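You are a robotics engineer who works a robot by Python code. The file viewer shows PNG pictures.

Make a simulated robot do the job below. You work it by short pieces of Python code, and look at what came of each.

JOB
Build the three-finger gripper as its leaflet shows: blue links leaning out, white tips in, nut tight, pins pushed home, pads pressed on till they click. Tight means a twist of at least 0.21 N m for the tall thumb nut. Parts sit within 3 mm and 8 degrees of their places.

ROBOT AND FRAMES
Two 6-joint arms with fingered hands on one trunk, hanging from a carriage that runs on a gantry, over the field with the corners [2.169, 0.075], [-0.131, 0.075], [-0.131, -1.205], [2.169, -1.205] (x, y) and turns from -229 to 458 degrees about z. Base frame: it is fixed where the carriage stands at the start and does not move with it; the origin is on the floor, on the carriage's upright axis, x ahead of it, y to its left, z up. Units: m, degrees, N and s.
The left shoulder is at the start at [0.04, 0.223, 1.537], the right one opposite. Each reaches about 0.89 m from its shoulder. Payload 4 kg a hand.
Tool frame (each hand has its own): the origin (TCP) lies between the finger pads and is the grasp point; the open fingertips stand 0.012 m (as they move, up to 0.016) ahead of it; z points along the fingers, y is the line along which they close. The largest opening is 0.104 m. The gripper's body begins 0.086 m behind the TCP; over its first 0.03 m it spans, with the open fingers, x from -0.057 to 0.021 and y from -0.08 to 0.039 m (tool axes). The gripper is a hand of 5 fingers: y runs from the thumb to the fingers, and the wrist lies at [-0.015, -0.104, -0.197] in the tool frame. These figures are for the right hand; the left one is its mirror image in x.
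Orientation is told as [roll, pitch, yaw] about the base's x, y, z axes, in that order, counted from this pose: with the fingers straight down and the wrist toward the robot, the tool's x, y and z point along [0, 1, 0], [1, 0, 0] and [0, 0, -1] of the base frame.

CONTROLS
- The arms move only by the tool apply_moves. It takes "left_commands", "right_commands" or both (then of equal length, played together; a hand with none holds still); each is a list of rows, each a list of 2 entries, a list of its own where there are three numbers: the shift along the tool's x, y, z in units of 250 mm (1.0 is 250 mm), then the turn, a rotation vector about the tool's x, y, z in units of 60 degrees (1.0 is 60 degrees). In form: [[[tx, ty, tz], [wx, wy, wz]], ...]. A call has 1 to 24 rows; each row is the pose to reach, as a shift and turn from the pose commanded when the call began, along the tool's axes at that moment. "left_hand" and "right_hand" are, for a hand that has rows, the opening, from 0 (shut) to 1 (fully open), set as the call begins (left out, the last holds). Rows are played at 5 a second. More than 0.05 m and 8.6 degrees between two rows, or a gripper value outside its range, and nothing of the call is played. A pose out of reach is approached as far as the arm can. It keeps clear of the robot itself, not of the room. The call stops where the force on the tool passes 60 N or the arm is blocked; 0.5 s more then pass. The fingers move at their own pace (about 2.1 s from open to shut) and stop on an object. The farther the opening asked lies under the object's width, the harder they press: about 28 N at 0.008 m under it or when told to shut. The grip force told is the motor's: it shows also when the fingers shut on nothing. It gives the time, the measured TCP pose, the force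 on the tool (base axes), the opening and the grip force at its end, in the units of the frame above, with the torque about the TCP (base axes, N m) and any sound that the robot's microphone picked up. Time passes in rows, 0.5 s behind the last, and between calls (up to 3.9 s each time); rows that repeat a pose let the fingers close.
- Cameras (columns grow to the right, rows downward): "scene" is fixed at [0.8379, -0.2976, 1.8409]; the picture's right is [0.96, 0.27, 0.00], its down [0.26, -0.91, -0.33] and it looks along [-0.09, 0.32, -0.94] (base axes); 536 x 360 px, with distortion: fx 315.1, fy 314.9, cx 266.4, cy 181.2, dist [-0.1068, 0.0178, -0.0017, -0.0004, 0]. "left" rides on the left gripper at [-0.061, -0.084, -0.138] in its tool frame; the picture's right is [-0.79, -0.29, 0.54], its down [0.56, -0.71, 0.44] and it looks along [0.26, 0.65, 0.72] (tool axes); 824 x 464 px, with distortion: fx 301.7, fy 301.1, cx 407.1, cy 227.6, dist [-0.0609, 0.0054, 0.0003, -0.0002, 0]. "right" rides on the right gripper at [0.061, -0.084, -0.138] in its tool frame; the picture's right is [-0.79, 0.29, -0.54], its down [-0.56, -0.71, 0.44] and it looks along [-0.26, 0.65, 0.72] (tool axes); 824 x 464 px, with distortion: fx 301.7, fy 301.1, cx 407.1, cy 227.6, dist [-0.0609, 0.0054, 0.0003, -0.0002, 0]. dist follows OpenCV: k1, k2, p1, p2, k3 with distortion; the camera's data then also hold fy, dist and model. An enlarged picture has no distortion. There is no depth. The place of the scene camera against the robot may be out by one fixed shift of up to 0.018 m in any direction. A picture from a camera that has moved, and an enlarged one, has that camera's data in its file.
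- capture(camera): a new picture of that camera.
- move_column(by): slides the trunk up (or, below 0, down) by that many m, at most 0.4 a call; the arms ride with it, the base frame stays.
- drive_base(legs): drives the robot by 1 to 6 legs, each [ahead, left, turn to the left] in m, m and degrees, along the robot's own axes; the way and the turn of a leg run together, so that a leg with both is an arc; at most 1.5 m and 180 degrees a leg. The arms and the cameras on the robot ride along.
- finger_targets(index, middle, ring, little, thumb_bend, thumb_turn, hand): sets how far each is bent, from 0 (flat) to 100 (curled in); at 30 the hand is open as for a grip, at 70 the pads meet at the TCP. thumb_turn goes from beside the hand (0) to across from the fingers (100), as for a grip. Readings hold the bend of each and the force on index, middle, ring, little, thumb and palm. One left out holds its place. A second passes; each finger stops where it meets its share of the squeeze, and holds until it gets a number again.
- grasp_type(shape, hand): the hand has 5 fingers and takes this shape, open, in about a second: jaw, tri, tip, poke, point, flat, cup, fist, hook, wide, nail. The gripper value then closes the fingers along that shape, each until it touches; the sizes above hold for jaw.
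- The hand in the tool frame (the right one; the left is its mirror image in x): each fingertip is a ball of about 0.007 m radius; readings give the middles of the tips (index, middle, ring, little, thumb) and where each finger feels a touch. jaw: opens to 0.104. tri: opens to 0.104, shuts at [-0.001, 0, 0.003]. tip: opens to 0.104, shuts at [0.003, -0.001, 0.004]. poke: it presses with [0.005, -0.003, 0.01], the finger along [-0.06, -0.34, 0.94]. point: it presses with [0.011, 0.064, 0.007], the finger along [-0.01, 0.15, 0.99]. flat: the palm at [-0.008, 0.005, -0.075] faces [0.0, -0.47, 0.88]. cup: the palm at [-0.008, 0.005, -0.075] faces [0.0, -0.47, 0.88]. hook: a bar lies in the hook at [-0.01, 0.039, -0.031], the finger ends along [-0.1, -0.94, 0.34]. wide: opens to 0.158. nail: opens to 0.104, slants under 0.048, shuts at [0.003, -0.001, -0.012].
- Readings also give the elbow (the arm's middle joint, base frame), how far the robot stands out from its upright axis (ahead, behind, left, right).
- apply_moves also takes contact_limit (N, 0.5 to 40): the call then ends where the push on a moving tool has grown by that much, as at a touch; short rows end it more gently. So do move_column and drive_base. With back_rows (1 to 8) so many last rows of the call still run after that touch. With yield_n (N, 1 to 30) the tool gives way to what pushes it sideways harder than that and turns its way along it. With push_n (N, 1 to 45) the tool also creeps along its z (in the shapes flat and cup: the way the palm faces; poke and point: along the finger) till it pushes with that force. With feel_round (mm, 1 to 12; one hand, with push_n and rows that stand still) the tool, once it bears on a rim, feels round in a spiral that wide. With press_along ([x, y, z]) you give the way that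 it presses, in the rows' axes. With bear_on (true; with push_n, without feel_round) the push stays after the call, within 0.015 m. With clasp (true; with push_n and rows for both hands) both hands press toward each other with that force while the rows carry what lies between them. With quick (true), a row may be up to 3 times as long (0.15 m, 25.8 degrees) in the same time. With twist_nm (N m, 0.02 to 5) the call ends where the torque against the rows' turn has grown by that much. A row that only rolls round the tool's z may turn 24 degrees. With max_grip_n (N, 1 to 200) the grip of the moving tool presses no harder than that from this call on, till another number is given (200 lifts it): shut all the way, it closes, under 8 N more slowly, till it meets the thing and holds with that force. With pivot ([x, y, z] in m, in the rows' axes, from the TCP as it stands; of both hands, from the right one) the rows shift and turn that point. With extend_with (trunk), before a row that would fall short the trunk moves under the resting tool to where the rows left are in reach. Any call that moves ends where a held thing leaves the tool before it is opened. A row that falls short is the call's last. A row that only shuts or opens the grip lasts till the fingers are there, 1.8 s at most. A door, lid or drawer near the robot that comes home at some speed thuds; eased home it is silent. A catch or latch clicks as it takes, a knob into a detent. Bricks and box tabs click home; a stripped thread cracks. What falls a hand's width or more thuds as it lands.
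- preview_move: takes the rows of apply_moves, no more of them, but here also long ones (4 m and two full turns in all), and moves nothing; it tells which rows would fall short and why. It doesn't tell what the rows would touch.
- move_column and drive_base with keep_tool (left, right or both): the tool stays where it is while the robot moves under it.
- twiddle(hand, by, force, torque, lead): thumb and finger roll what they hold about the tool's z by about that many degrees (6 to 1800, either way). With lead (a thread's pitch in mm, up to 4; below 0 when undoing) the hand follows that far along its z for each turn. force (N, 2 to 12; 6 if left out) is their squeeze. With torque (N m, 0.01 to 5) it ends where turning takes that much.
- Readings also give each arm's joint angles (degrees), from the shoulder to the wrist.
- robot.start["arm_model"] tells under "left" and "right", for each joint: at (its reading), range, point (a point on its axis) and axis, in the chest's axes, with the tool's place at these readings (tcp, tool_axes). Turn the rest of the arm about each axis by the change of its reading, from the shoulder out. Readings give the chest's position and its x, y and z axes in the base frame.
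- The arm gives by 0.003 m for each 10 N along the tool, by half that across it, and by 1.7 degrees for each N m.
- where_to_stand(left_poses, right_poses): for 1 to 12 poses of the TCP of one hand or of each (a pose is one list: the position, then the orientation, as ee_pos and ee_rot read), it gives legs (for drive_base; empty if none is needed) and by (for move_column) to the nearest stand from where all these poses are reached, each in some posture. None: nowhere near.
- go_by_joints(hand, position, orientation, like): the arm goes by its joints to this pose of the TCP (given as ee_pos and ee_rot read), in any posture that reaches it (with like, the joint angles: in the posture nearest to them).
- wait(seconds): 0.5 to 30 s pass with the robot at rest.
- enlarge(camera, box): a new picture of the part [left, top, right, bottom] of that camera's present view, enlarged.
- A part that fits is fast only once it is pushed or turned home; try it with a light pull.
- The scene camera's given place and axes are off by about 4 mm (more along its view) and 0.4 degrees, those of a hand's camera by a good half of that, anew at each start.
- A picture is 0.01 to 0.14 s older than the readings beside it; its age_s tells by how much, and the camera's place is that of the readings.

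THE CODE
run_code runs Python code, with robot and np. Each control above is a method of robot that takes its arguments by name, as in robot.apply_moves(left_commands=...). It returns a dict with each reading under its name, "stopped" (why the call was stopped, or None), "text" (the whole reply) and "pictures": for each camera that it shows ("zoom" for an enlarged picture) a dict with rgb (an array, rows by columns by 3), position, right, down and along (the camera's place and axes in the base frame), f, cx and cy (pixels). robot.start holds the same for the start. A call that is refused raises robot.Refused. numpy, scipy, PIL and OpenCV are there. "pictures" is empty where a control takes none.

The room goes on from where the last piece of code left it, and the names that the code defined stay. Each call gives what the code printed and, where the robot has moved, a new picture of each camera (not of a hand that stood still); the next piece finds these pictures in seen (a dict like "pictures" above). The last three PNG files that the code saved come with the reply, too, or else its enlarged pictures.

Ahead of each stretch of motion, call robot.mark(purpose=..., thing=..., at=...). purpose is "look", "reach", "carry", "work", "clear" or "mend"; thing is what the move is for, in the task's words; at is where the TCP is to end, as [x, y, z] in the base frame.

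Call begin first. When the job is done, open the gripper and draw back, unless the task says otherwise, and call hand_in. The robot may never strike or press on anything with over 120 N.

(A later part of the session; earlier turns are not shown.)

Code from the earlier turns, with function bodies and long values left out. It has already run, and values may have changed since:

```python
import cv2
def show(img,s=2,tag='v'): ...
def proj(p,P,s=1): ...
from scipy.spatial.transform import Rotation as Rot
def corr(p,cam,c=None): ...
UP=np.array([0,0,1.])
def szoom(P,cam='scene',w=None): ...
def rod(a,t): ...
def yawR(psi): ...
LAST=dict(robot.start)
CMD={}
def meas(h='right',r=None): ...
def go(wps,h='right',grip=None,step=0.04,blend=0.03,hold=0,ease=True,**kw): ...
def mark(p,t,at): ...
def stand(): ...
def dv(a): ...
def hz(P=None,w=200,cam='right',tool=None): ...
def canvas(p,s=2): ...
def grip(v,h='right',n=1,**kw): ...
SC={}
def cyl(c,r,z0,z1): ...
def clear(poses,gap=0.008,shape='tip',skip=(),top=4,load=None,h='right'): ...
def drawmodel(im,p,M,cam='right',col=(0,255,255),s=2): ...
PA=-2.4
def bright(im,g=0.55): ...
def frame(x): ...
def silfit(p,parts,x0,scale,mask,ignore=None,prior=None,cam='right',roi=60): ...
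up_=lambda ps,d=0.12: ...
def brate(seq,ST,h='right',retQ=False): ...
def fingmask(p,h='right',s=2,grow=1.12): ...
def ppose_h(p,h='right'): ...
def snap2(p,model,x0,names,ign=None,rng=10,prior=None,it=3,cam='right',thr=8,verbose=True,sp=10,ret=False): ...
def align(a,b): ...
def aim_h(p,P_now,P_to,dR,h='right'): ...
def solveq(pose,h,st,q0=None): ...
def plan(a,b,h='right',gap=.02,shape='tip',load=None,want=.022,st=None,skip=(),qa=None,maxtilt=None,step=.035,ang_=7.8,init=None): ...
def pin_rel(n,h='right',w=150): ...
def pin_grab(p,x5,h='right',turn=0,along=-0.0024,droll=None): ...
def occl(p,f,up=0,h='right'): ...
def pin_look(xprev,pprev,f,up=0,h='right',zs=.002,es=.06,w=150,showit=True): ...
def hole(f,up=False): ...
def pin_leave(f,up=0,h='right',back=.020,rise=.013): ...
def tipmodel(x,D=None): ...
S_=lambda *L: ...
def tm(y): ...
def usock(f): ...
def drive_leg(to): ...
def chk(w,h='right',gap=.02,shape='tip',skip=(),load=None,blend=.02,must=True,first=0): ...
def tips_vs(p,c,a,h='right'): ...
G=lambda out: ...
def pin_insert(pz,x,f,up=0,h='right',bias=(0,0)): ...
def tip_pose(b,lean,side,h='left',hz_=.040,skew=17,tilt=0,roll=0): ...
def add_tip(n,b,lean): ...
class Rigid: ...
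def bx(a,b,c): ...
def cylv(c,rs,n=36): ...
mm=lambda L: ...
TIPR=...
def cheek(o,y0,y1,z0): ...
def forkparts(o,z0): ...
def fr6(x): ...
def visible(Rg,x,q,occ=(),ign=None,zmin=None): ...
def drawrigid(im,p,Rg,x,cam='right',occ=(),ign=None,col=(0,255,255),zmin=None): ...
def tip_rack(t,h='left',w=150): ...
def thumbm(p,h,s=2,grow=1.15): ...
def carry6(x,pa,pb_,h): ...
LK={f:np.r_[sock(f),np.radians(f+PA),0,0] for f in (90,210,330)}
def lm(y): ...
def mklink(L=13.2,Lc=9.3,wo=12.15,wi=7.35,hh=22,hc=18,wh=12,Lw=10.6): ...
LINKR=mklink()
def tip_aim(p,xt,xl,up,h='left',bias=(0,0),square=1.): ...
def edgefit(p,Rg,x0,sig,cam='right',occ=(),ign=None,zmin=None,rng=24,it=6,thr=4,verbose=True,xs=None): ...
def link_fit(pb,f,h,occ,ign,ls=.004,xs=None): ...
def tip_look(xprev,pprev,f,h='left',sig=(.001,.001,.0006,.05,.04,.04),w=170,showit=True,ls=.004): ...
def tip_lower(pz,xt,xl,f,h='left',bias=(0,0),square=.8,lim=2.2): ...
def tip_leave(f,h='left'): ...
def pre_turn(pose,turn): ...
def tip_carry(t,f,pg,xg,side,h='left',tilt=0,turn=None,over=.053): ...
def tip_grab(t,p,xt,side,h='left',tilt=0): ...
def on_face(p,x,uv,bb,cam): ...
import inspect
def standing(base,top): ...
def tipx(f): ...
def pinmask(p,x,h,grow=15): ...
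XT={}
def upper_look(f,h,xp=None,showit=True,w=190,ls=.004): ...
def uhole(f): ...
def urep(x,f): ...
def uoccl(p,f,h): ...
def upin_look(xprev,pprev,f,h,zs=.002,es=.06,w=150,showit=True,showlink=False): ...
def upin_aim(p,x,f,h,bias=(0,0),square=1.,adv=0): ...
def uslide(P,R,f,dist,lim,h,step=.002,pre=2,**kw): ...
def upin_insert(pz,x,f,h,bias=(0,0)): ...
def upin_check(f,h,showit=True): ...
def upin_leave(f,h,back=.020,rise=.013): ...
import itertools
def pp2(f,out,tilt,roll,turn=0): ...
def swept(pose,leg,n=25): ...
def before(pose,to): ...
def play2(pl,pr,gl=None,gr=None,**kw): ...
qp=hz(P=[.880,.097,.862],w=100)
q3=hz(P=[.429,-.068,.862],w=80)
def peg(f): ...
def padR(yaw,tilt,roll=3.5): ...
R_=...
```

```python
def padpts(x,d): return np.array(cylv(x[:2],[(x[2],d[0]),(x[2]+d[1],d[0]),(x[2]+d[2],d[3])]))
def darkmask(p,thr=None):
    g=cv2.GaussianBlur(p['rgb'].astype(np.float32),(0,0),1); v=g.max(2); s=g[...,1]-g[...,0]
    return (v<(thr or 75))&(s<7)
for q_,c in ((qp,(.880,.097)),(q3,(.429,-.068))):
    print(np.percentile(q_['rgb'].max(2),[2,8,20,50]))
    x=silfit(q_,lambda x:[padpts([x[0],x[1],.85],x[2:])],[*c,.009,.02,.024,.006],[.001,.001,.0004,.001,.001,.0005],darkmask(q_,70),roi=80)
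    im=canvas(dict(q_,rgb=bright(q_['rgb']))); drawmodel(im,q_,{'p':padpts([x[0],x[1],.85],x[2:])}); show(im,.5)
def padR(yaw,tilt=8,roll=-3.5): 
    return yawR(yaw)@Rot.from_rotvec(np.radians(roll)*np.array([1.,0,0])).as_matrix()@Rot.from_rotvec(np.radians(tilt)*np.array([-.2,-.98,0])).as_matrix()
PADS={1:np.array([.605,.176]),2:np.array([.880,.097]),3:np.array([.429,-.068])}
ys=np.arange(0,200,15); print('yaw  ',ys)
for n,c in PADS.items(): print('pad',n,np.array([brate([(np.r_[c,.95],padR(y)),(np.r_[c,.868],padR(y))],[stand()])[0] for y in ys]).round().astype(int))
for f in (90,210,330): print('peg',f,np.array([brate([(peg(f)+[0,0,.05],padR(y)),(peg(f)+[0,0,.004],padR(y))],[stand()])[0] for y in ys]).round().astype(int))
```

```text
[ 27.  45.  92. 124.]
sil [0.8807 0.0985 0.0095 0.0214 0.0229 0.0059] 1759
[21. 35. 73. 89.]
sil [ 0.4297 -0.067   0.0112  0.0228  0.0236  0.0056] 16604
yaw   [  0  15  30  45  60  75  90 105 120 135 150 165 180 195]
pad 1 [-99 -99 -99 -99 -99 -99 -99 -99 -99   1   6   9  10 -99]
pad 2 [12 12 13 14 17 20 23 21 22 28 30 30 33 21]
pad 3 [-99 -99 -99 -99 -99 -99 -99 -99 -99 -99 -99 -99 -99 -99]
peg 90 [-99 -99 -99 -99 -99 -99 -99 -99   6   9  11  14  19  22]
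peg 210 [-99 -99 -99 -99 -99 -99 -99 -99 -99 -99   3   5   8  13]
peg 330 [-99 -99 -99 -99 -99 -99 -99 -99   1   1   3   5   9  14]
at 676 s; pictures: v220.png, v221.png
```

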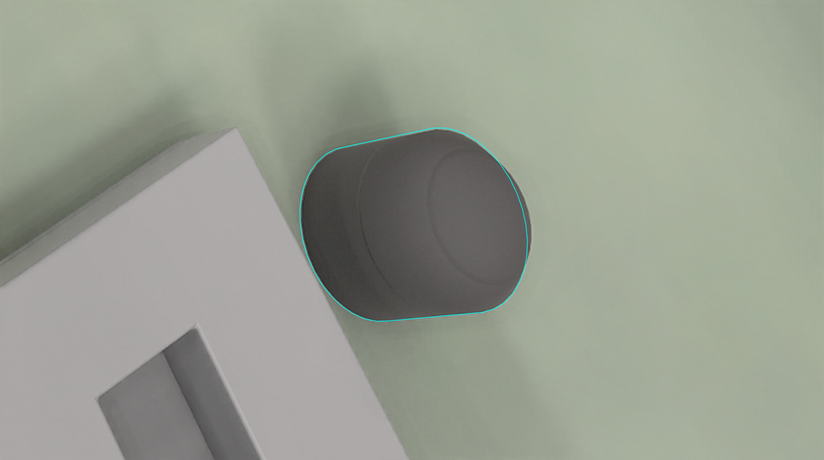

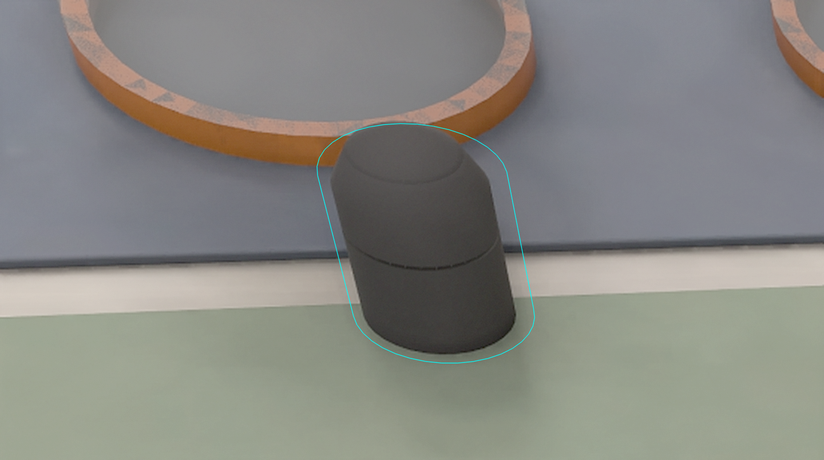

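```python
ST=np.array([s for s in itertools.product(np.arange(.15,.85,.05),np.arange(-.75,-.34,.05),np.arange(70,150,10),(1.4733,1.55)) if np.hypot(s[0]-.838,s[1]+.298)>.3]); print(len(ST))
ys=np.arange(60,200,15); MG={}
for n,c in PADS.items(): MG[n]=np.array([brate([(np.r_[c,.93],padR(y)),(np.r_[c,.868],padR(y))],ST) for y in ys])
for f in (90,210,330): MG[f]=np.array([brate([(peg(f)+[0,0,.05],padR(y)),(peg(f)+[0,0,.004],padR(y))],ST) for y in ys])
tot=np.min([m.max(0) for m in MG.values()],axis=0)
d_=np.hypot(ST[:,0]-.551,ST[:,1]+.422)+np.abs(ST[:,2]-104)*.005+np.abs(ST[:,3]-1.4733)
for i in np.argsort(-(np.minimum(tot,26)-d_*25))[:12]: print(ST[i].round(2),tot[i].round(),{k:(int(ys[m[:,i].argmax()]),int(m[:,i].max())) for k,m in MG.items()})
```

```text
1648
[  0.45  -0.55 120.     1.47] 15.0 {1: (135, 24), 2: (60, 26), 3: (195, 15), 90: (75, 23), 210: (60, 17), 330: (60, 15)}
[  0.55  -0.5  140.     1.55] 17.0 {1: (75, 20), 2: (60, 26), 3: (195, 16), 90: (60, 21), 210: (60, 17), 330: (60, 16)}
[  0.55  -0.6  130.     1.47] 16.0 {1: (135, 16), 2: (60, 32), 3: (195, 16), 90: (75, 26), 210: (75, 20), 330: (75, 15)}
[  0.5   -0.5  130.     1.55] 14.0 {1: (150, 20), 2: (60, 20), 3: (195, 14), 90: (60, 26), 210: (75, 19), 330: (60, 19)}
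[  0.4   -0.55 110.     1.47] 12.0 {1: (120, 15), 2: (105, 16), 3: (195, 11), 90: (75, 30), 210: (75, 20), 330: (60, 23)}
[  0.65  -0.6  140.     1.47] 15.0 {1: (105, 16), 2: (60, 30), 3: (195, 16), 90: (90, 22), 210: (90, 18), 330: (75, 15)}
[  0.55  -0.55 130.     1.47] 12.0 {1: (150, 27), 2: (60, 30), 3: (195, 13), 90: (75, 19), 210: (75, 14), 330: (60, 11)}
[  0.4   -0.5  110.     1.47] 10.0 {1: (135, 26), 2: (60, 24), 3: (195, 9), 90: (60, 24), 210: (60, 17), 330: (60, 15)}
[  0.45  -0.5  120.     1.55] 12.0 {1: (135, 15), 2: (60, 11), 3: (195, 11), 90: (75, 28), 210: (75, 20), 330: (60, 23)}
[  0.55  -0.45 140.     1.55] 12.0 {1: (180, 27), 2: (60, 22), 3: (195, 11), 90: (60, 18), 210: (90, 13), 330: (60, 14)}
[  0.5   -0.55 120.     1.47] 9.0 {1: (135, 23), 2: (60, 32), 3: (195, 9), 90: (75, 24), 210: (75, 17), 330: (60, 17)}
[  0.6   -0.6  140.     1.47] 13.0 {1: (150, 20), 2: (60, 25), 3: (195, 22), 90: (75, 14), 210: (75, 15), 330: (60, 12)}
at 676 s; pictures: none, as the robot has not moved
```

```python
def padR(yaw,tilt=8,roll=-3.5,h='right'):
    sg=1 if h=='right' else -1
    return yawR(yaw)@Rot.from_rotvec(np.radians(roll)*np.array([1.,0,0])).as_matrix()@Rot.from_rotvec(np.radians(tilt)*np.array([-.2,-.98*sg,0])).as_matrix()
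ST=np.array([s for s in itertools.product(np.arange(.2,1.0,.05),np.arange(-.75,-.34,.05),np.arange(70,135,10),(1.4733,)) if np.hypot(s[0]-.838,s[1]+.298)>.3]); print(len(ST))
ys=np.arange(-15,226,15); MG={}
for h in ('right','left'):
    for n,c in PADS.items(): MG[h,n]=np.array([brate([(np.r_[c,.93],padR(y,h=h)),(np.r_[c,.868],padR(y,h=h))],ST,h) for y in ys])
    for f in (90,210,330): MG[h,f]=np.array([brate([(peg(f)+[0,0,.05],padR(y,h=h)),(peg(f)+[0,0,.004],padR(y,h=h))],ST,h) for y in ys])
PR={}
dy=np.abs(ys[:,None]-ys[None,:])
for h in ('right','left'):
  for n in PADS:
    for f in (90,210,330):
        m=np.minimum(MG[h,n][:,None,:],MG[h,f][None,:,:])-(dy*.05)[:,:,None]; PR[h,n,f]=(m.reshape(-1,len(ST)).max(0),m.reshape(-1,len(ST)).argmax(0))
d_=np.hypot(ST[:,0]-.551,ST[:,1]+.422)+np.abs(ST[:,2]-104)*.005
for hs in (('right',)*3,('right','right','left'),('left','right','left'),('left',)*3):
    best=np.max([np.min([PR[hs[k],k+1,pm[k]][0] for k in range(3)],axis=0) for pm in itertools.permutations((90,210,330))],axis=0)
    print(hs)
    for i in np.argsort(-(np.minimum(best,24)-d_*15))[:4]:
        pm=max(itertools.permutations((90,210,330)),key=lambda pm:min(PR[hs[k],k+1,pm[k]][0][i] for k in range(3)))
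        print('  ',ST[i].round(2),best[i].round(),[(k+1,pm[k],int(ys[PR[hs[k],k+1,pm[k]][1][i]//len(ys)]),int(ys[PR[hs[k],k+1,pm[k]][1][i]%len(ys)]),int(PR[hs[k],k+1,pm[k]][0][i])) for k in range(3)])
```

```text
742
('right', 'right', 'right')
   [  0.3   -0.45 100.     1.47] 14.0 [(1, 210, 105, 45, 16), (2, 330, 45, 45, 17), (3, 90, 195, 195, 13)]
   [  0.35  -0.5  110.     1.47] 13.0 [(1, 210, 60, 60, 15), (2, 330, 45, 45, 17), (3, 90, 210, 210, 13)]
   [  0.45  -0.55 120.     1.47] 12.0 [(1, 210, 75, 60, 16), (2, 330, 60, 60, 15), (3, 90, 225, 225, 12)]
   [  0.4   -0.55 110.     1.47] 12.0 [(1, 210, 120, 105, 14), (2, 330, 60, 60, 15), (3, 90, 195, 195, 11)]
('right', 'right', 'left')
   [  0.55  -0.4  100.     1.47] -99.0 [(1, 90, 180, 180, 6), (2, 210, 195, 195, 10), (3, 330, -15, -15, -99)]
   [  0.55  -0.45 100.     1.47] -99.0 [(1, 90, 165, 165, 5), (2, 210, 165, 180, 15), (3, 330, -15, -15, -99)]
   [  0.55  -0.4  110.     1.47] -99.0 [(1, 90, 195, 195, 16), (2, 210, 210, 210, 10), (3, 330, -15, -15, -99)]
   [  0.55  -0.45 110.     1.47] -99.0 [(1, 90, 180, 180, 16), (2, 210, 180, 210, 17), (3, 330, -15, -15, -99)]
('left', 'right', 'left')
   [  0.55  -0.4  100.     1.47] -99.0 [(1, 90, -15, -15, -99), (2, 210, 195, 195, 10), (3, 330, -15, -15, -99)]
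   [  0.55  -0.45 100.     1.47] -99.0 [(1, 90, -15, -15, -99), (2, 210, 165, 180, 15), (3, 330, -15, -15, -99)]
   [  0.55  -0.4  110.     1.47] -99.0 [(1, 90, -15, -15, -99), (2, 210, 210, 210, 10), (3, 330, -15, -15, -99)]
   [  0.55  -0.45 110.     1.47] -99.0 [(1, 90, -15, -15, -99), (2, 210, 180, 210, 17), (3, 330, -15, -15, -99)]
('left', 'left', 'left')
   [  0.55  -0.4  100.     1.47] -99.0 [(1, 90, -15, -15, -99), (2, 210, -15, -15, -99), (3, 330, -15, -15, -99)]
   [  0.55  -0.45 100.     1.47] -99.0 [(1, 90, -15, -15, -99), (2, 210, -15, -15, -99), (3, 330, -15, -15, -99)]
   [  0.55  -0.4  110.     1.47] -99.0 [(1, 90, -15, -15, -99), (2, 210, -15, -15, -99), (3, 330, -15, -15, -99)]
   [  0.55  -0.45 110.     1.47] -99.0 [(1, 90, -15, -15, -99), (2, 210, -15, -15, -99), (3, 330, -15, -15, -99)]
at 676 s; pictures: none, as the robot has not moved
```

```python
ST=np.array([s for s in itertools.product(np.arange(.1,.56,.05),np.arange(-.7,-.39,.05),np.arange(80,135,10),(1.4733,)) if np.hypot(s[0]-.838,s[1]+.298)>.3]); print(len(ST))
ys=np.arange(0,226,15); dy=np.abs(ys[:,None]-ys[None,:]); PR={}; tl=(-12,0,12,24)
for t in tl:
    MG={}
    for n,c in PADS.items(): MG[n]=np.array([brate([(np.r_[c,.93],padR(y,t)),(np.r_[c,.868],padR(y,t))],ST) for y in ys])
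    for f in (90,210,330): MG[f]=np.array([brate([(peg(f)+[0,0,.05],padR(y,t)),(peg(f)+[0,0,.004],padR(y,t))],ST) for y in ys])
    for n in PADS:
        for f in (90,210,330):
            m=np.minimum(MG[n][:,None,:],MG[f][None,:,:])-(dy*.05)[:,:,None]; PR[t,n,f]=(m.reshape(-1,len(ST)).max(0),m.reshape(-1,len(ST)).argmax(0))
bt=lambda n,f:np.max([PR[t,n,f][0] for t in tl],axis=0)
best=np.max([np.min([bt(k+1,pm[k]) for k in range(3)],axis=0) for pm in itertools.permutations((90,210,330))],axis=0)
def desc(i,n,f): return [(t,int(ys[PR[t,n,f][1][i]//len(ys)]),int(ys[PR[t,n,f][1][i]%len(ys)]),int(PR[t,n,f][0][i])) for t in tl if PR[t,n,f][0][i]>8]
for i in np.argsort(-best)[:5]:
    pm=max(itertools.permutations((90,210,330)),key=lambda pm:min(bt(k+1,pm[k])[i] for k in range(3)))
    print(ST[i].round(2),best[i].round())
    for k in range(3): print('    pad',k+1,'peg',pm[k],desc(i,k+1,pm[k]))
```

```text
420
[  0.4   -0.55 120.     1.47] 16.0
    pad 1 peg 210 [(-12, 45, 30, 14), (0, 60, 45, 14), (12, 75, 60, 16), (24, 90, 75, 16)]
    pad 2 peg 330 [(12, 45, 45, 14), (24, 60, 60, 15)]
    pad 3 peg 90 [(-12, 195, 195, 12), (0, 165, 45, 13), (12, 195, 60, 16), (24, 210, 75, 19)]
[  0.35  -0.5  110.     1.47] 16.0
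    pad 1 peg 210 [(-12, 30, 30, 14), (0, 45, 45, 15), (12, 90, 60, 16), (24, 90, 75, 15)]
    pad 2 peg 330 [(-12, 15, 15, 12), (0, 30, 30, 17), (12, 45, 45, 16), (24, 60, 60, 17)]
    pad 3 peg 90 [(-12, 180, 180, 14), (0, 195, 195, 11), (12, 195, 75, 12), (24, 210, 90, 15)]
[  0.3   -0.45 100.     1.47] 15.0
    pad 1 peg 210 [(-12, 45, 30, 13), (0, 75, 45, 14), (12, 120, 45, 15), (24, 135, 75, 14)]
    pad 2 peg 330 [(-12, 15, 15, 17), (0, 45, 30, 18), (12, 105, 60, 15), (24, 60, 60, 14)]
    pad 3 peg 90 [(-12, 165, 165, 12), (0, 180, 180, 12), (12, 195, 195, 13), (24, 210, 210, 15)]
[  0.25  -0.4  100.     1.47] 15.0
    pad 1 peg 330 [(0, 0, 0, 8), (24, 135, 45, 14)]
    pad 2 peg 210 [(-12, 15, 15, 10), (0, 30, 30, 11), (12, 45, 45, 13), (24, 60, 60, 15)]
    pad 3 peg 90 [(-12, 135, 15, 13), (0, 165, 30, 13), (12, 180, 45, 15), (24, 180, 60, 17)]
[  0.45  -0.55 120.     1.47] 15.0
    pad 1 peg 210 [(-12, 45, 45, 14), (0, 60, 60, 15), (12, 90, 75, 16), (24, 150, 90, 14)]
    pad 2 peg 330 [(-12, 30, 30, 13), (0, 45, 45, 15), (12, 60, 60, 17), (24, 75, 75, 19)]
    pad 3 peg 90 [(-12, 180, 195, 14), (0, 210, 210, 13), (12, 225, 225, 12), (24, 210, 105, 14)]
at 676 s; pictures: none, as the robot has not moved
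```

```python
PADS[2]=np.array([.8807,.0985]); PADS[3]=np.array([.4297,-.067]); SC['pad2']=[cyl(PADS[2],.0095,.85,.874)]
PCP=np.array([.0033,-.001,.0033])
def pad_pick(n,yaw,tilt=8,hgt=.0145,roll=-3.5): R=padR(yaw,tilt,roll); return np.r_[PADS[n],.85+hgt]-R@PCP,R
for y in (0,10,20,30,40): print(y,clear([up_(pad_pick(2,y),.05),pad_pick(2,y)],.03,skip=('pad2',),top=2))
for y in (30,60,90,120,150): print(y,clear([up_(pad_pick(1,y),.05),pad_pick(1,y)],.03,skip=('pad1','table'),top=2),'||',clear([up_(pad_pick(3,y),.05),pad_pick(3,y)],.03,skip=('pad3','table'),top=2))
ST=np.array([s for s in itertools.product(np.arange(.25,.61,.025),np.arange(-.65,-.36,.025),np.arange(85,126,5),(1.4733,)) if np.hypot(s[0]-.838,s[1]+.298)>.3]); print(len(ST))
ys=np.arange(15,121,15); res=[]
for t in (0,8,16):
    m2=np.array([brate([up_(pad_pick(2,y,t),.08),pad_pick(2,y,t)],ST) for y in (10,20,28)]); m1=np.array([brate([up_(pad_pick(1,y,t),.08),pad_pick(1,y,t)],ST) for y in ys])
    mp={f:np.array([brate([(peg(f)+[0,0,.05],padR(y,t)),(peg(f)+[0,0,.004],padR(y,t))],ST) for y in ys]) for f in (330,90)}
    tot=np.min([m2.max(0),m1.max(0),mp[330].max(0),mp[90].max(0)],axis=0)
    for i in np.argsort(-tot)[:4]: print(t,ST[i].round(3),'pad2',m2[:,i].round(),'pad1',m1[:,i].round(),'330',mp[330][:,i].round(),'90',mp[90][:,i].round())
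```

```text
0 table:6(thumb@1), rack:9(thumb@1)
10 rack:5(thumb@1), table:6(thumb@1)
20 rack:1(thumb@1), t90:2(wrist@1)
30 rack:-3(thumb@1), t90:2(wrist@1)
40 rack:-5(thumb@1), table:6(thumb@1)
30 leaflet:57(index@1), holder:97(curled@1) || domes:-15(thumb@1), nbr:95(cam@1)
60 leaflet:51(index@1), holder:84(curled@1) || domes:3(thumb@1), nbr:108(cam@1)
90 t210:50(wrist@1), leaflet:51(index@1) || domes:14(index@1), nbr:157(cam@1)
120 t90:4(wrist@1), U90:15(wrist@1) || domes:2(index@1), k210:164(wrist@1)
150 U90:12(cam@1), t90:14(wrist@1) || domes:-7(index@1), t210:105(wrist@1)
1539
0 [  0.4    -0.5   105.      1.473] pad2 [ 8. 17. 22.] pad1 [-99. -99.   6.   9.  11.  14.  17.  20.] 330 [  4.  12.  19.  16.  15. -99. -99. -99.] 90 [ 8. 15. 20. 26. 24. 23. 20. 11.]
0 [  0.425  -0.525 110.      1.473] pad2 [ 7. 17. 22.] pad1 [-99. -99.  -2.  12.  14.  16.  19.  22.] 330 [  1.  10.  19.  16.   4. -99. -99. -99.] 90 [ 5. 12. 20. 27. 24. 23. 14.  2.]
0 [ 0.3   -0.425 95.     1.473] pad2 [ 7. 15. 19.] pad1 [ 2.  5.  7.  9. 11. 15. 18. 21.] 330 [ 10.  20.  16. -99. -99. -99. -99. -99.] 90 [ 12.  19.  26.  23.  22.  14.   0. -10.]
0 [  0.4    -0.525 110.      1.473] pad2 [ 0. 12. 18.] pad1 [-99. -99.   2.  14.  16.  19.  21.  21.] 330 [  1.  11.  19.  16. -99. -99. -99. -99.] 90 [  5.  13.  21.  27.  24.  15. -99. -99.]
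8 [  0.35   -0.45  100.      1.473] pad2 [ 0. 13. 20.] pad1 [-99.  -5.   4.   6.   9.  11.  14.  18.] 330 [  3.  11.  19.  15.  14. -99. -99. -99.] 90 [ 6. 14. 19. 24. 21. 19. 17. -4.]
8 [  0.375  -0.475 105.      1.473] pad2 [ 1. 14. 21.] pad1 [-99. -99.   7.   9.  11.  13.  16.  20.] 330 [-99.   8.  18.  15.   7. -99. -99. -99.] 90 [  3.  11.  18.  25.  21.  20.  10. -99.]
8 [  0.5    -0.55  120.      1.473] pad2 [ 4. 17. 24.] pad1 [-99. -99. -99.  -3.  13.  17.  17.  18.] 330 [-99. -99.   8.  17.  14. -99. -99. -99.] 90 [-99.   3.  11.  19.  25.  22.  20. -99.]
8 [ 0.275 -0.375 90.     1.473] pad2 [ 2. 13. 19.] pad1 [ 0.  1.  2.  4.  7. 10. 14. 18.] 330 [  8.  17.  16.  14. -99. -99. -99. -99.] 90 [ 11.  17.  21.  21.  19.  19.   2. -99.]
16 [  0.55   -0.55  125.      1.473] pad2 [-99.  12.  21.] pad1 [-99. -99. -99. -99.   4.  15.  17.  14.] 330 [-99. -99.   2.  11.  17.  13.  11. -99.] 90 [-99. -99.   5.  14.  22.  23.  19.  19.]
16 [  0.45   -0.5   115.      1.473] pad2 [-0. 16. 23.] pad1 [-99. -99. -99.  10.  11.  13.  16.  17.] 330 [-99. -99.   8.  17.  12.  10. -99. -99.] 90 [-99.   1.  10.  19.  22.  18.  17. -99.]
16 [  0.475  -0.5   115.      1.473] pad2 [ 5. 18. 25.] pad1 [-99. -99. -99.   7.   9.  11.  13.  16.] 330 [-99. -99.   9.  18.  13.  10. -99. -99.] 90 [-99.   2.  11.  15.  19.  19.  16.  17.]
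16 [ 0.275 -0.375 95.     1.473] pad2 [-8. 11. 18.] pad1 [-4.  4.  5.  7.  9. 12. 16. 21.] 330 [  1.  11.  16.  13. -99. -99. -99. -99.] 90 [  4.  13.  22.  20.  17. -99. -99. -99.]
at 676 s; pictures: none, as the robot has not moved
```

```python
def pad_place(f,yaw,tilt=8,hgt=.0145,up=0,roll=-3.5): R=padR(yaw,tilt,roll); return peg(f)+[0,0,hgt-.012+up]-R@PCP,R
for t in (0,8,16):
    for y in (170,180,190): print(t,y,clear([up_(pad_pick(2,y,t),.05),pad_pick(2,y,t)],.03,skip=('pad2','table'),top=2),brate([up_(pad_pick(2,y,t),.1),pad_pick(2,y,t)],[stand()]).round())
    for y in (165,180,195,210): print('   ',t,y,clear([pad_place(90,y,t,up=.04),pad_place(90,y,t)],.03,skip=('t90',),top=2),brate([pad_place(90,y,t,up=.04),pad_place(90,y,t)],[stand()]).round())
ST=np.array([s for s in itertools.product(np.arange(.0,.46,.025),np.arange(-.7,-.39,.025),np.arange(85,131,5),(1.4733,))]); print(len(ST))
ys=np.arange(15,121,15)
for t in (0,8,16):
    m3=np.array([brate([up_(pad_pick(3,y,t),.08),pad_pick(3,y,t)],ST) for y in (75,90,105)]); m1=np.array([brate([up_(pad_pick(1,y,t),.08),pad_pick(1,y,t)],ST) for y in ys[:6]])
    mp={f:np.array([brate([pad_place(f,y,t,up=.04),pad_place(f,y,t)],ST) for y in ys]) for f in (330,210)}
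    tot=np.min([m3.max(0),m1.max(0),mp[330].max(0),mp[210].max(0)],axis=0)
    for i in np.argsort(-tot)[:3]: print(t,ST[i].round(3),'pad3',m3[:,i].round(),'pad1',m1[:,i].round(),'330',mp[330][:,i].round(),'210',mp[210][:,i].round())
```

```text
0 170 rack:12(thumb@1), holder:46(curled@1) [32.]
0 180 rack:9(index@1), holder:48(curled@1) [24.]
0 190 rack:5(index@1), holder:48(curled@1) [7.]
    0 165 k90:33(thumb@1), U90:38(index@1) [19.]
    0 180 k90:33(thumb@1), U90:39(index@1) [22.]
    0 195 k90:33(thumb@1), t210:37(index@1) [11.]
    0 210 k90:32(thumb@1), t210:33(index@1) [-99.]
8 170 rack:11(thumb@1), holder:56(curled@1) [29.]
8 180 rack:9(index@1), holder:57(curled@1) [31.]
8 190 rack:5(index@1), holder:56(curled@1) [25.]
    8 165 k90:33(thumb@1), U90:38(index@1) [15.]
    8 180 k90:33(thumb@1), U90:39(index@1) [20.]
    8 195 k90:33(thumb@1), t210:36(index@1) [21.]
    8 210 k90:32(thumb@1), t210:33(index@1) [8.]
16 170 rack:10(thumb@1), holder:66(curled@1) [26.]
16 180 rack:8(index@1), holder:66(curled@1) [28.]
16 190 rack:4(index@1), holder:65(curled@1) [30.]
    16 165 k90:33(thumb@1), U90:38(index@1) [12.]
    16 180 k90:33(thumb@1), U90:39(index@1) [16.]
    16 195 k90:33(thumb@1), t210:35(index@1) [22.]
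    16 210 t210:32(index@1), k90:32(thumb@1) [20.]
2470
0 [ 0.15  -0.4   90.     1.473] pad3 [ 2.  8. 15.] pad1 [-6. 11. 17. 19. 19. 23.] 330 [ 18. -99. -99. -99. -99. -99. -99. -99.] 210 [ 18.  24. -99. -99. -99. -99. -99. -99.]
0 [ 0.15  -0.425 90.     1.473] pad3 [ 2.  8. 14.] pad1 [-99. -13.   5.  13.  15.  12.] 330 [ 26.  14. -99. -99. -99. -99. -99. -15.] 210 [ 18.  29.  19. -99. -99. -99. -99. -99.]
0 [ 0.175 -0.45  95.     1.473] pad3 [ 2.  8. 14.] pad1 [-99. -13.   6.  14.  15.  16.] 330 [ 20. -99. -99. -99. -99. -99. -99. -99.] 210 [ 15.  27.  11. -99. -99. -99. -99. -99.]
8 [ 0.1   -0.4   90.     1.473] pad3 [ 8. 13. 19.] pad1 [-99. -99.   2.  12.  13.  16.] 330 [ 21.   7. -99. -99. -99. -99. -99. -99.] 210 [ 17.  24.   2. -99. -99. -99. -99. -99.]
8 [ 0.125 -0.4   90.     1.473] pad3 [ 2.  8. 14.] pad1 [-99. -14.   8.  17.  15.  17.] 330 [ 23.  12. -99. -99. -99. -99. -99. -99.] 210 [ 15.  26.  15. -99. -99. -99. -99. -99.]
8 [ 0.125 -0.425 95.     1.473] pad3 [ 7. 12. 18.] pad1 [-99. -99.   4.  14.  13.  15.] 330 [ 13. -99. -99. -99. -99. -99. -99. -99.] 210 [ 15.  17. -99. -99. -99. -99. -99. -99.]
16 [ 0.125 -0.4   95.     1.473] pad3 [ 2.  7. 13.] pad1 [-99. -99.  10.  21.  15.  12.] 330 [ 18. -99. -99. -99. -99. -99. -99. -99.] 210 [  9.  21. -99. -99. -99. -99. -99. -99.]
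16 [ 0.1   -0.4   95.     1.473] pad3 [ 8. 13. 12.] pad1 [-99. -99.   5.  16.  13.  11.] 330 [ 13. -99. -99. -99. -99. -99. -99. -99.] 210 [ 12.  16. -99. -99. -99. -99. -99. -99.]
16 [  0.15   -0.45  100.      1.473] pad3 [ 2.  7. 12.] pad1 [-99. -99. -99.   8.  13.   9.] 330 [ 16. -99. -99. -99. -99. -99. -99. -99.] 210 [  6.  17.   8. -99. -99. -99. -99. -99.]
at 676 s; pictures: none, as the robot has not moved
```

```python
pk=pad_pick(2,176,6); c,R=CMD['right']; a=(c+[.012,.014,.006],R)
w=[a]+plan(a,up_(pk,.06),'right',gap=.028)+[up_(pk,.022)]
chk(w,gap=.028,first=1)
mark('reach','black pad',w[-1][0]); go(w,grip=.27,hold=1)
p=hz(w=150,P=np.r_[PADS[2],.866]); pb=dict(p,rgb=bright(p['rgb']))
PDm=[.0095,.020,.024,.006]
f_=lambda x:{'p':padpts(x[:3],x[3:])}
x0=np.r_[PADS[2],.85,PDm]
x,cl=snap2(pb,f_,x0,['p'],fingmask(p)|thumbm(p,'right'),rng=30,it=5,prior=lambda x:[(x[2]-.85)/.0003,(x[6]-.006)/.001,(x[4]-.02)/.002],ret=True)
im=canvas(pb); drawmodel(im,p,f_(x)); [cv2.circle(im,(int(u[0]),int(u[1])),2,(255,255,0),-1) for u in cl['p']]; show(im,.8)
tips_vs(p,np.r_[x[:2],.85],176+90)
```

```text
plan: clear 37 mm, length 0.15, min|j5| 57, z 0.928..1.008
ik ok min|j5| 57 maxstep 12 end [ 11  35  64  78 -75 -99] | 9 rows; pad2:9(thumb@8), rack:21(index@8), table:28(thumb@8), U330:30(index@0) ; every row is in reach
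t=678.1 pos [0.8805, 0.1011, 0.8891] rot [-5.8, -4.7, 175.9] F [0.4, -0.3, 0.1] M [-0.01, 0.02, -0.01] gap 0.0249 grip 0.0 ff [0.0, 0.0, 0.0, 0.0, 0.1, 0.1] | stop: None | right joints allow a turn about the tool's z of: [250.0, -80.0]
fit [0.8798 0.0975 0.85   0.0095 0.0209 0.026  0.0069] rms 0.15 sd(mm|mrad) [0.17 0.15 0.3  0.03 0.16 0.23 0.16]
index/thumb along,left,up (mm) [[2.5, -20.3, 35.8], [-5.0, 20.6, 35.0]]
at 678 s; pictures: scene, right, v222.png
```

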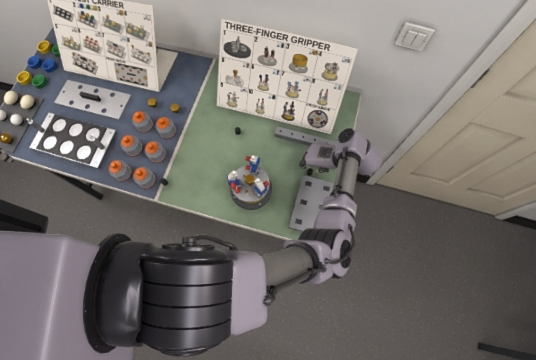

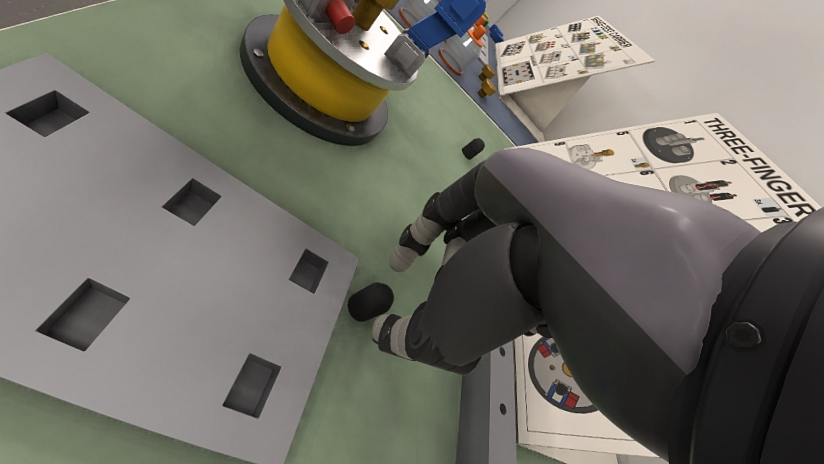

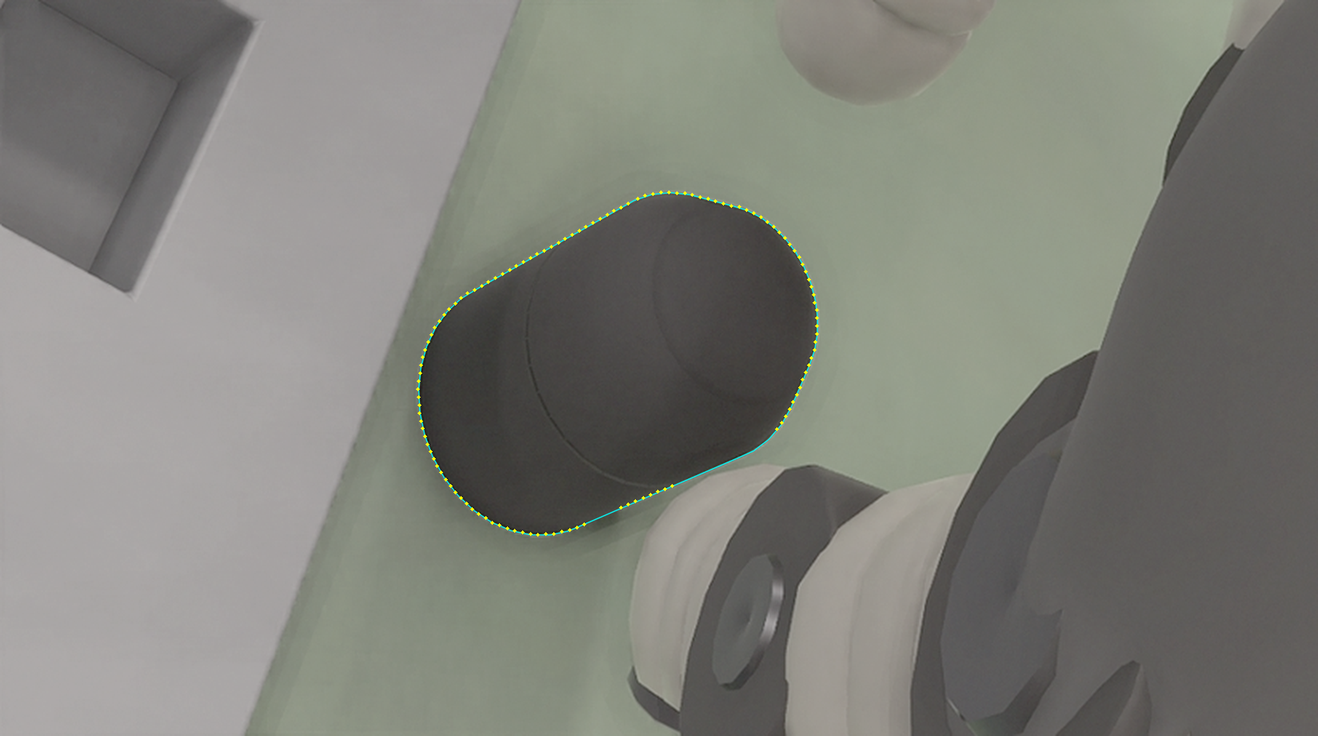

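```python
PADP=np.array(cylv((0,0),[(0,.0095),(.021,.0095),(.026,.0069)],48)); PADR=Rigid([PADP],crease=40)
def padm(x): b,F=frame([x[0],x[1],x[2],0,x[3],x[4]]); return {'p':b+PADP@F.T}
def pad6(x): return np.array([x[0],x[1],x[2],0,x[3],x[4]])
def pad_carry(x,pa,pb_,h='right'): y=carry6(pad6(x),pa,pb_,h); return y[[0,1,2,4,5]]
def pad_fit(p,x0,zs=.001,ls=.05,extra=None,showit=True,rng=24,h='right'):
    pb=dict(p,rgb=bright(p['rgb'])); ig=fingmask(p,h,grow=1.2)|thumbm(p,h)
    if extra is not None: ig=ig|extra
    x,cl=snap2(pb,padm,x0,['p'],ig,rng=rng,it=5,thr=6,cam=h,prior=lambda x:[(x[2]-x0[2])/zs*2,(x[3]-x0[3])/ls*2,(x[4]-x0[4])/ls*2],ret=True)
    m=ppose_h(p,h); b,F=frame(pad6(x)); print('pad in tool',(m[1].T@(b+F[:,2]*.0145-m[0])).round(4),(m[1].T@F[:,2]).round(3),'lean',np.degrees(x[3:]).round(1))
    if showit:
        im=canvas(pb); drawmodel(im,p,padm(x),cam=h); [cv2.circle(im,(int(u[0]),int(u[1])),2,(255,255,0),-1) for u in cl['p']]; show(im,.7)
    return x
def pad_grab(p,xp,force=10,hgt=.0145):
    m=ppose_h(p); P,R=aim_h(p,m[0]+m[1]@PCP,xp[:3]+[0,0,hgt],np.eye(3)); mark('reach','black pad',P)
    r=go([(P,R)],step=.008,hold=1); grip(0.,n=5,max_grip_n=force); print(LAST['right_touch'],LAST['right_fingertips'])
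    pg=hz(w=150,tool=[0.008,-0.002,0.008]); xg=pad_fit(pg,np.r_[xp[:3],0,0],zs=.002,showit=False)
    c,R=CMD['right']; mark('carry','black pad',c+[0,0,.02]); go([(c+[0,0,.02],R)],step=.01,hold=1); print(LAST['right_touch'],LAST['right_fingertips'])
    p2=hz(w=150,tool=[0.008,-0.002,0.008]); return p2,pad_fit(p2,pad_carry(xg,pg,p2),zs=.002)
p2,x2=pad_grab(p,np.r_[x[:2],.85])
```

```text
t=679.4 pos [0.8786, 0.1007, 0.8683] rot [-5.8, -4.6, 175.9] F [-0.4, 0.6, -0.2] M [-0.01, -0.02, 0.01] gap 0.0249 grip 0.1 ff [0.0, 0.0, 0.0, 0.0, 0.0, 0.1] | stop: None | right joints allow a turn about the tool's z of: [260.0, -40.0]
t=681.1 pos [0.8788, 0.1007, 0.8684] rot [-5.8, -4.6, 175.9] F [0.3, 0.4, 0.3] M [0.0, -0.01, 0.01] gap 0.0126 grip 10.3 ff [9.7, 0.0, 0.1, 0.0, 10.3, 0.0] | stop: None | right joints allow a turn about the tool's z of: [260.0, -40.0]
[[0.0048, 0.0104, 0.0026], None, None, None, [0.0014, -0.0095, 0.0033]] [[0.0074, 0.0126, 0.0045], [-0.0092, -0.0021, -0.0562], [-0.0266, -0.0062, -0.0645], [-0.0427, -0.0084, -0.0678], [-0.0013, -0.0144, 0.0022]]
fit [ 0.8836  0.0937  0.8571 -0.0168  0.0502] rms 1.37 sd(mm|mrad) [ 0.67  0.41  1.04 21.88 20.18]
pad in tool [ 0.0053 -0.0059 -0.0036] [-0.148  0.1   -0.984] lean [-1.   2.9]
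t=682.3 pos [0.8785, 0.1007, 0.8882] rot [-5.8, -4.6, 175.9] F [0.0, 0.4, 0.7] M [-0.02, -0.01, -0.01] gap 0.0127 grip 9.9 ff [9.7, 0.1, 0.1, 0.1, 10.2, 0.0] | stop: None | right joints allow a turn about the tool's z of: [250.0, -80.0]
[[0.0048, 0.0104, 0.0032], None, None, None, [0.0008, -0.0088, 0.003]] [[0.0074, 0.0126, 0.0045], [-0.0097, -0.002, -0.0588], [-0.0271, -0.0056, -0.0653], [-0.0424, -0.0083, -0.07], [-0.0013, -0.0144, 0.0022]]
fit [ 0.8779  0.0999  0.872  -0.0018  0.0124] rms 0.59 sd(mm|mrad) [ 0.3   0.24  0.61 11.08 12.9 ]
pad in tool [0.0014 0.0008 0.0024] [-0.112  0.083 -0.99 ] lean [-0.1  0.7]
at 682 s; pictures: scene, right, v223.png
```

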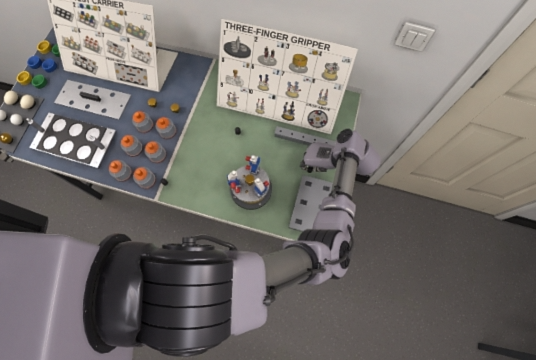

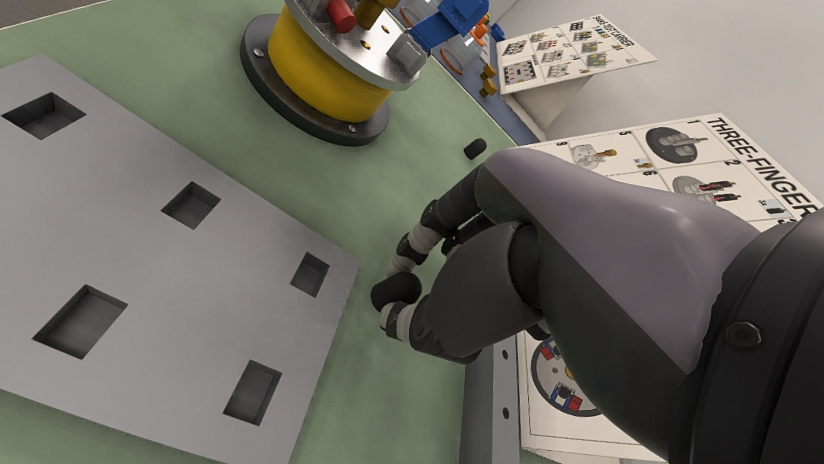

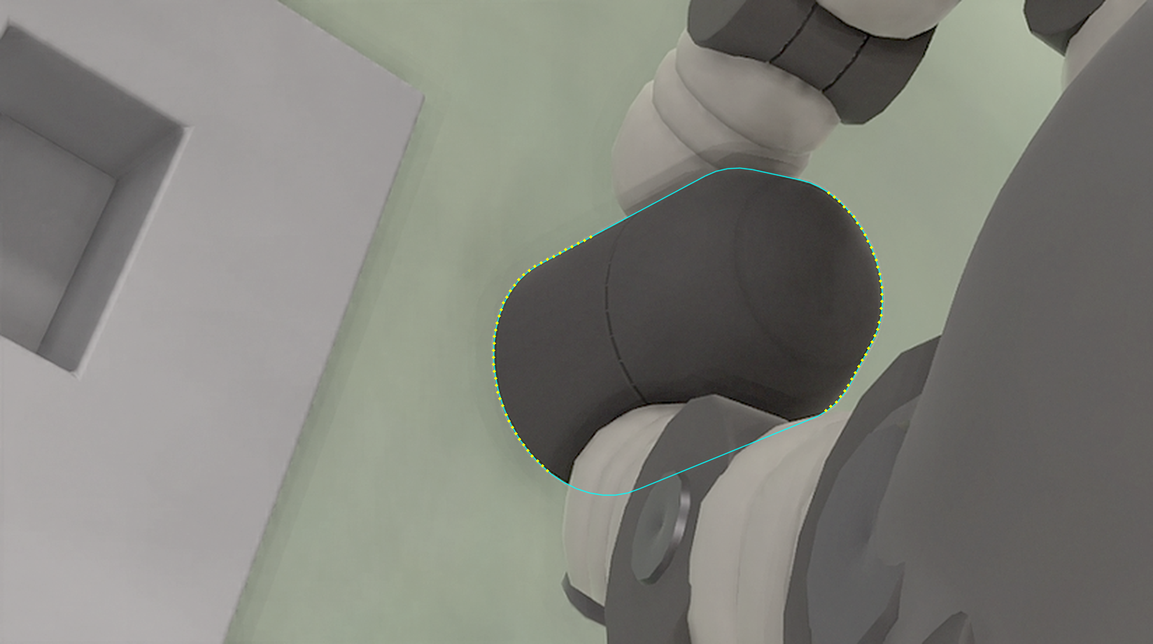

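```python
def pad_fit(p,x0,zs=.001,ls=.05,extra=None,showit=True,rng=24,h='right'):
    pb=dict(p,rgb=bright(p['rgb'])); ig=thumbm(p,h,grow=1.2)
    if extra is not None: ig=ig|extra
    x,cl=snap2(pb,padm,x0,['p'],ig,rng=rng,it=5,thr=6,cam=h,prior=lambda x:[(x[2]-x0[2])/zs*2,(x[3]-x0[3])/ls*2,(x[4]-x0[4])/ls*2],ret=True)
    m=ppose_h(p,h); b,F=frame(pad6(x)); print('pad in tool',(m[1].T@(b+F[:,2]*.0145-m[0])).round(4),(m[1].T@F[:,2]).round(3),'lean',np.degrees(x[3:]).round(1))
    if showit:
        im=canvas(pb); drawmodel(im,p,padm(x),cam=h); [cv2.circle(im,(int(u[0]),int(u[1])),2,(255,255,0),-1) for u in cl['p']]; show(im,.7)
    return x
cam_=np.array(corr(p2,'right')['position']); x0=x2.copy(); x0[:3]=cam_+(x2[:3]-cam_)*(cam_[2]-.870)/(cam_[2]-x2[2]); x0[3:]=0
x2=pad_fit(p2,x0,zs=.002,rng=12)
def pad_ih(x,p): m=ppose_h(p); b,F=frame(pad6(x)); return m[1].T@(b-m[0]),m[1].T@F[:,2]
def pad_goal(ih,f,yaw,up,tilt=6):
    Rn=padR(yaw,tilt); R=align(Rn@ih[1],UP)@Rn; return peg(f)+[0,0,up]-R@ih[0],R
def padload(ih): return [[*(ih[0]+ih[1]*a),.0105] for a in (.006,.014,.02)]
del SC['pad2']; ih=pad_ih(x2,p2); g=pad_goal(ih,90,184,.008); c,R=CMD['right']; a=(c+[0,0,.02],R); b=(g[0]+[.012,.004,.012],g[1])
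w=[a]+plan(a,b,'right',gap=.014,load=padload(ih))+[g]
chk(w,gap=.014,load=padload(ih),first=1); print(brate([g,up_(g,-.02)],[stand()]))
```

```text
fit [ 0.8777  0.1     0.8717 -0.0059  0.0169] rms 0.25 sd(mm|mrad) [0.17 0.13 0.32 7.23 7.02]
pad in tool [0.0013 0.001  0.0027] [-0.116  0.088 -0.989] lean [-0.3  1. ]
plan: clear 26 mm, length 0.24, min|j5| 75, z 0.909..1.066
ik ok min|j5| 75 maxstep 12 end [ -3  32 120  69 -86 -60] | 8 rows; t90:4(load@7), rack:29(load@0), table:39(load@0), k90:42(load@7) ; every row is in reach
[24.1299]
at 682 s; pictures: scene, v224.png
```

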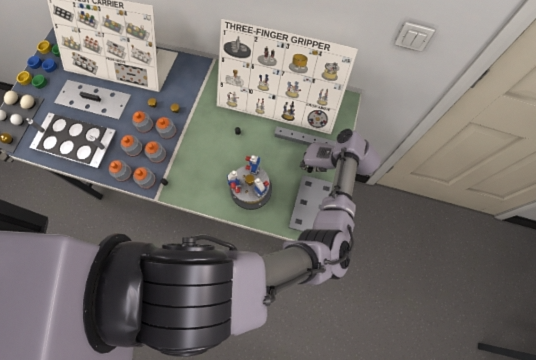

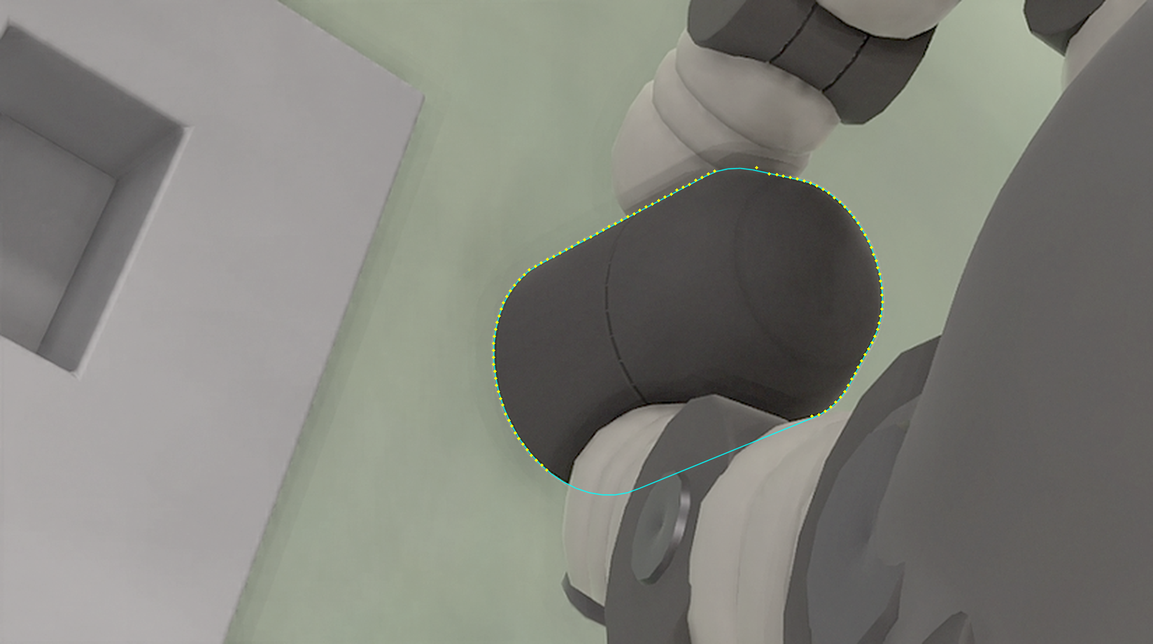

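```python
print(meas('right')[0],CMD['right'][0],w[-1][0],LAST['right_finger forces'])
mark('carry','black pad',g[0]); go(w,hold=3,step=.03,blend=.015)
def padmask(p,x,grow=15,h='right'):
    mk=np.zeros((p['rgb'].shape[0]*2,p['rgb'].shape[1]*2),np.uint8); cv2.fillConvexPoly(mk,cv2.convexHull(proj(corr(p,h),padm(x)['p'],2).astype(np.float32)).astype(np.int32),1)
    return cv2.dilate(mk,np.ones((grow,grow),np.uint8))>0
def pegof(xt): b,F=frame(xt); return b+F@[.010,0,.061],F
def pad_look(xprev,pprev,f,showit=True,zs=.001,w=190,xt0=None):
    p=hz(w=w,tool=[0.006,-0.002,0.026]); x=pad_fit(p,pad_carry(xprev,pprev,p),zs=zs,ls=.03,showit=False,rng=16); pb=dict(p,rgb=bright(p['rgb']))
    ig=fingmask(p,'right',grow=1.2)|thumbm(p,'right')|padmask(p,x); best=None
    for d_ in [(0,0),(.0015,0),(-.0015,0),(0,.0015),(0,-.0015)]:
        xt,g_=edgefit(pb,TIPR,tipx(f),(.002,.002,.001,.02,.015,.015),'right',occ=[(LINKR,LK[f])],ign=ig,rng=22,it=6,verbose=False,xs=tipx(f)+np.r_[d_,0,0,0,0])
        if best is None or g_>best[1]: best=(xt,g_)
    xt,g_=best; XT[f]=xt; T_,F=pegof(xt); b,Fp=frame(pad6(x)); e=(b-T_)*1000
    print('tip fit %.2f; peg off'%g_,((T_-peg(f))*1000).round(1),'peg lean',np.degrees(xt[4:]).round(1),'| pad bottom vs peg top',e.round(2),'lean',np.degrees(x[3:]-xt[4:]).round(1))
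    if showit: im=canvas(pb); drawmodel(im,p,padm(x)); drawrigid(im,p,TIPR,xt,'right',[(LINKR,LK[f])],ig,(255,0,255)); show(im,.8)
    return p,x
pz,x=pad_look(x2,p2,90)
```

```text
[0.8785 0.1007 0.8882] [0.8789 0.101  0.8892] [0.7121 0.0302 1.054 ] [9.7, 0.1, 0.1, 0.1, 10.2, 0.0]
t=685.1 pos [0.7114, 0.0298, 1.0526] rot [-6.5, -4.9, -175.8] F [0.0, -0.5, 0.2] M [0.0, 0.0, -0.01] gap 0.0143 grip 10.1 ff [9.4, 0.1, 0.0, 0.1, 10.0, 0.1] | stop: None | right joints allow a turn about the tool's z of: [100.0, -30.0]
fit [0.7101 0.0278 1.0368 0.0116 0.0166] rms 0.21 sd(mm|mrad) [0.19 0.11 0.3  7.69 5.7 ]
pad in tool [0.0018 0.0004 0.0024] [-0.129  0.073 -0.989] lean [0.7 0.9]
tip fit 0.98; peg off [-0.8  0.9  1.2] peg lean [-0.3 -0.2] | pad bottom vs peg top [-0.07 -2.21  6.95] lean [1.  1.1]
at 685 s; pictures: scene, right, v225.png
```

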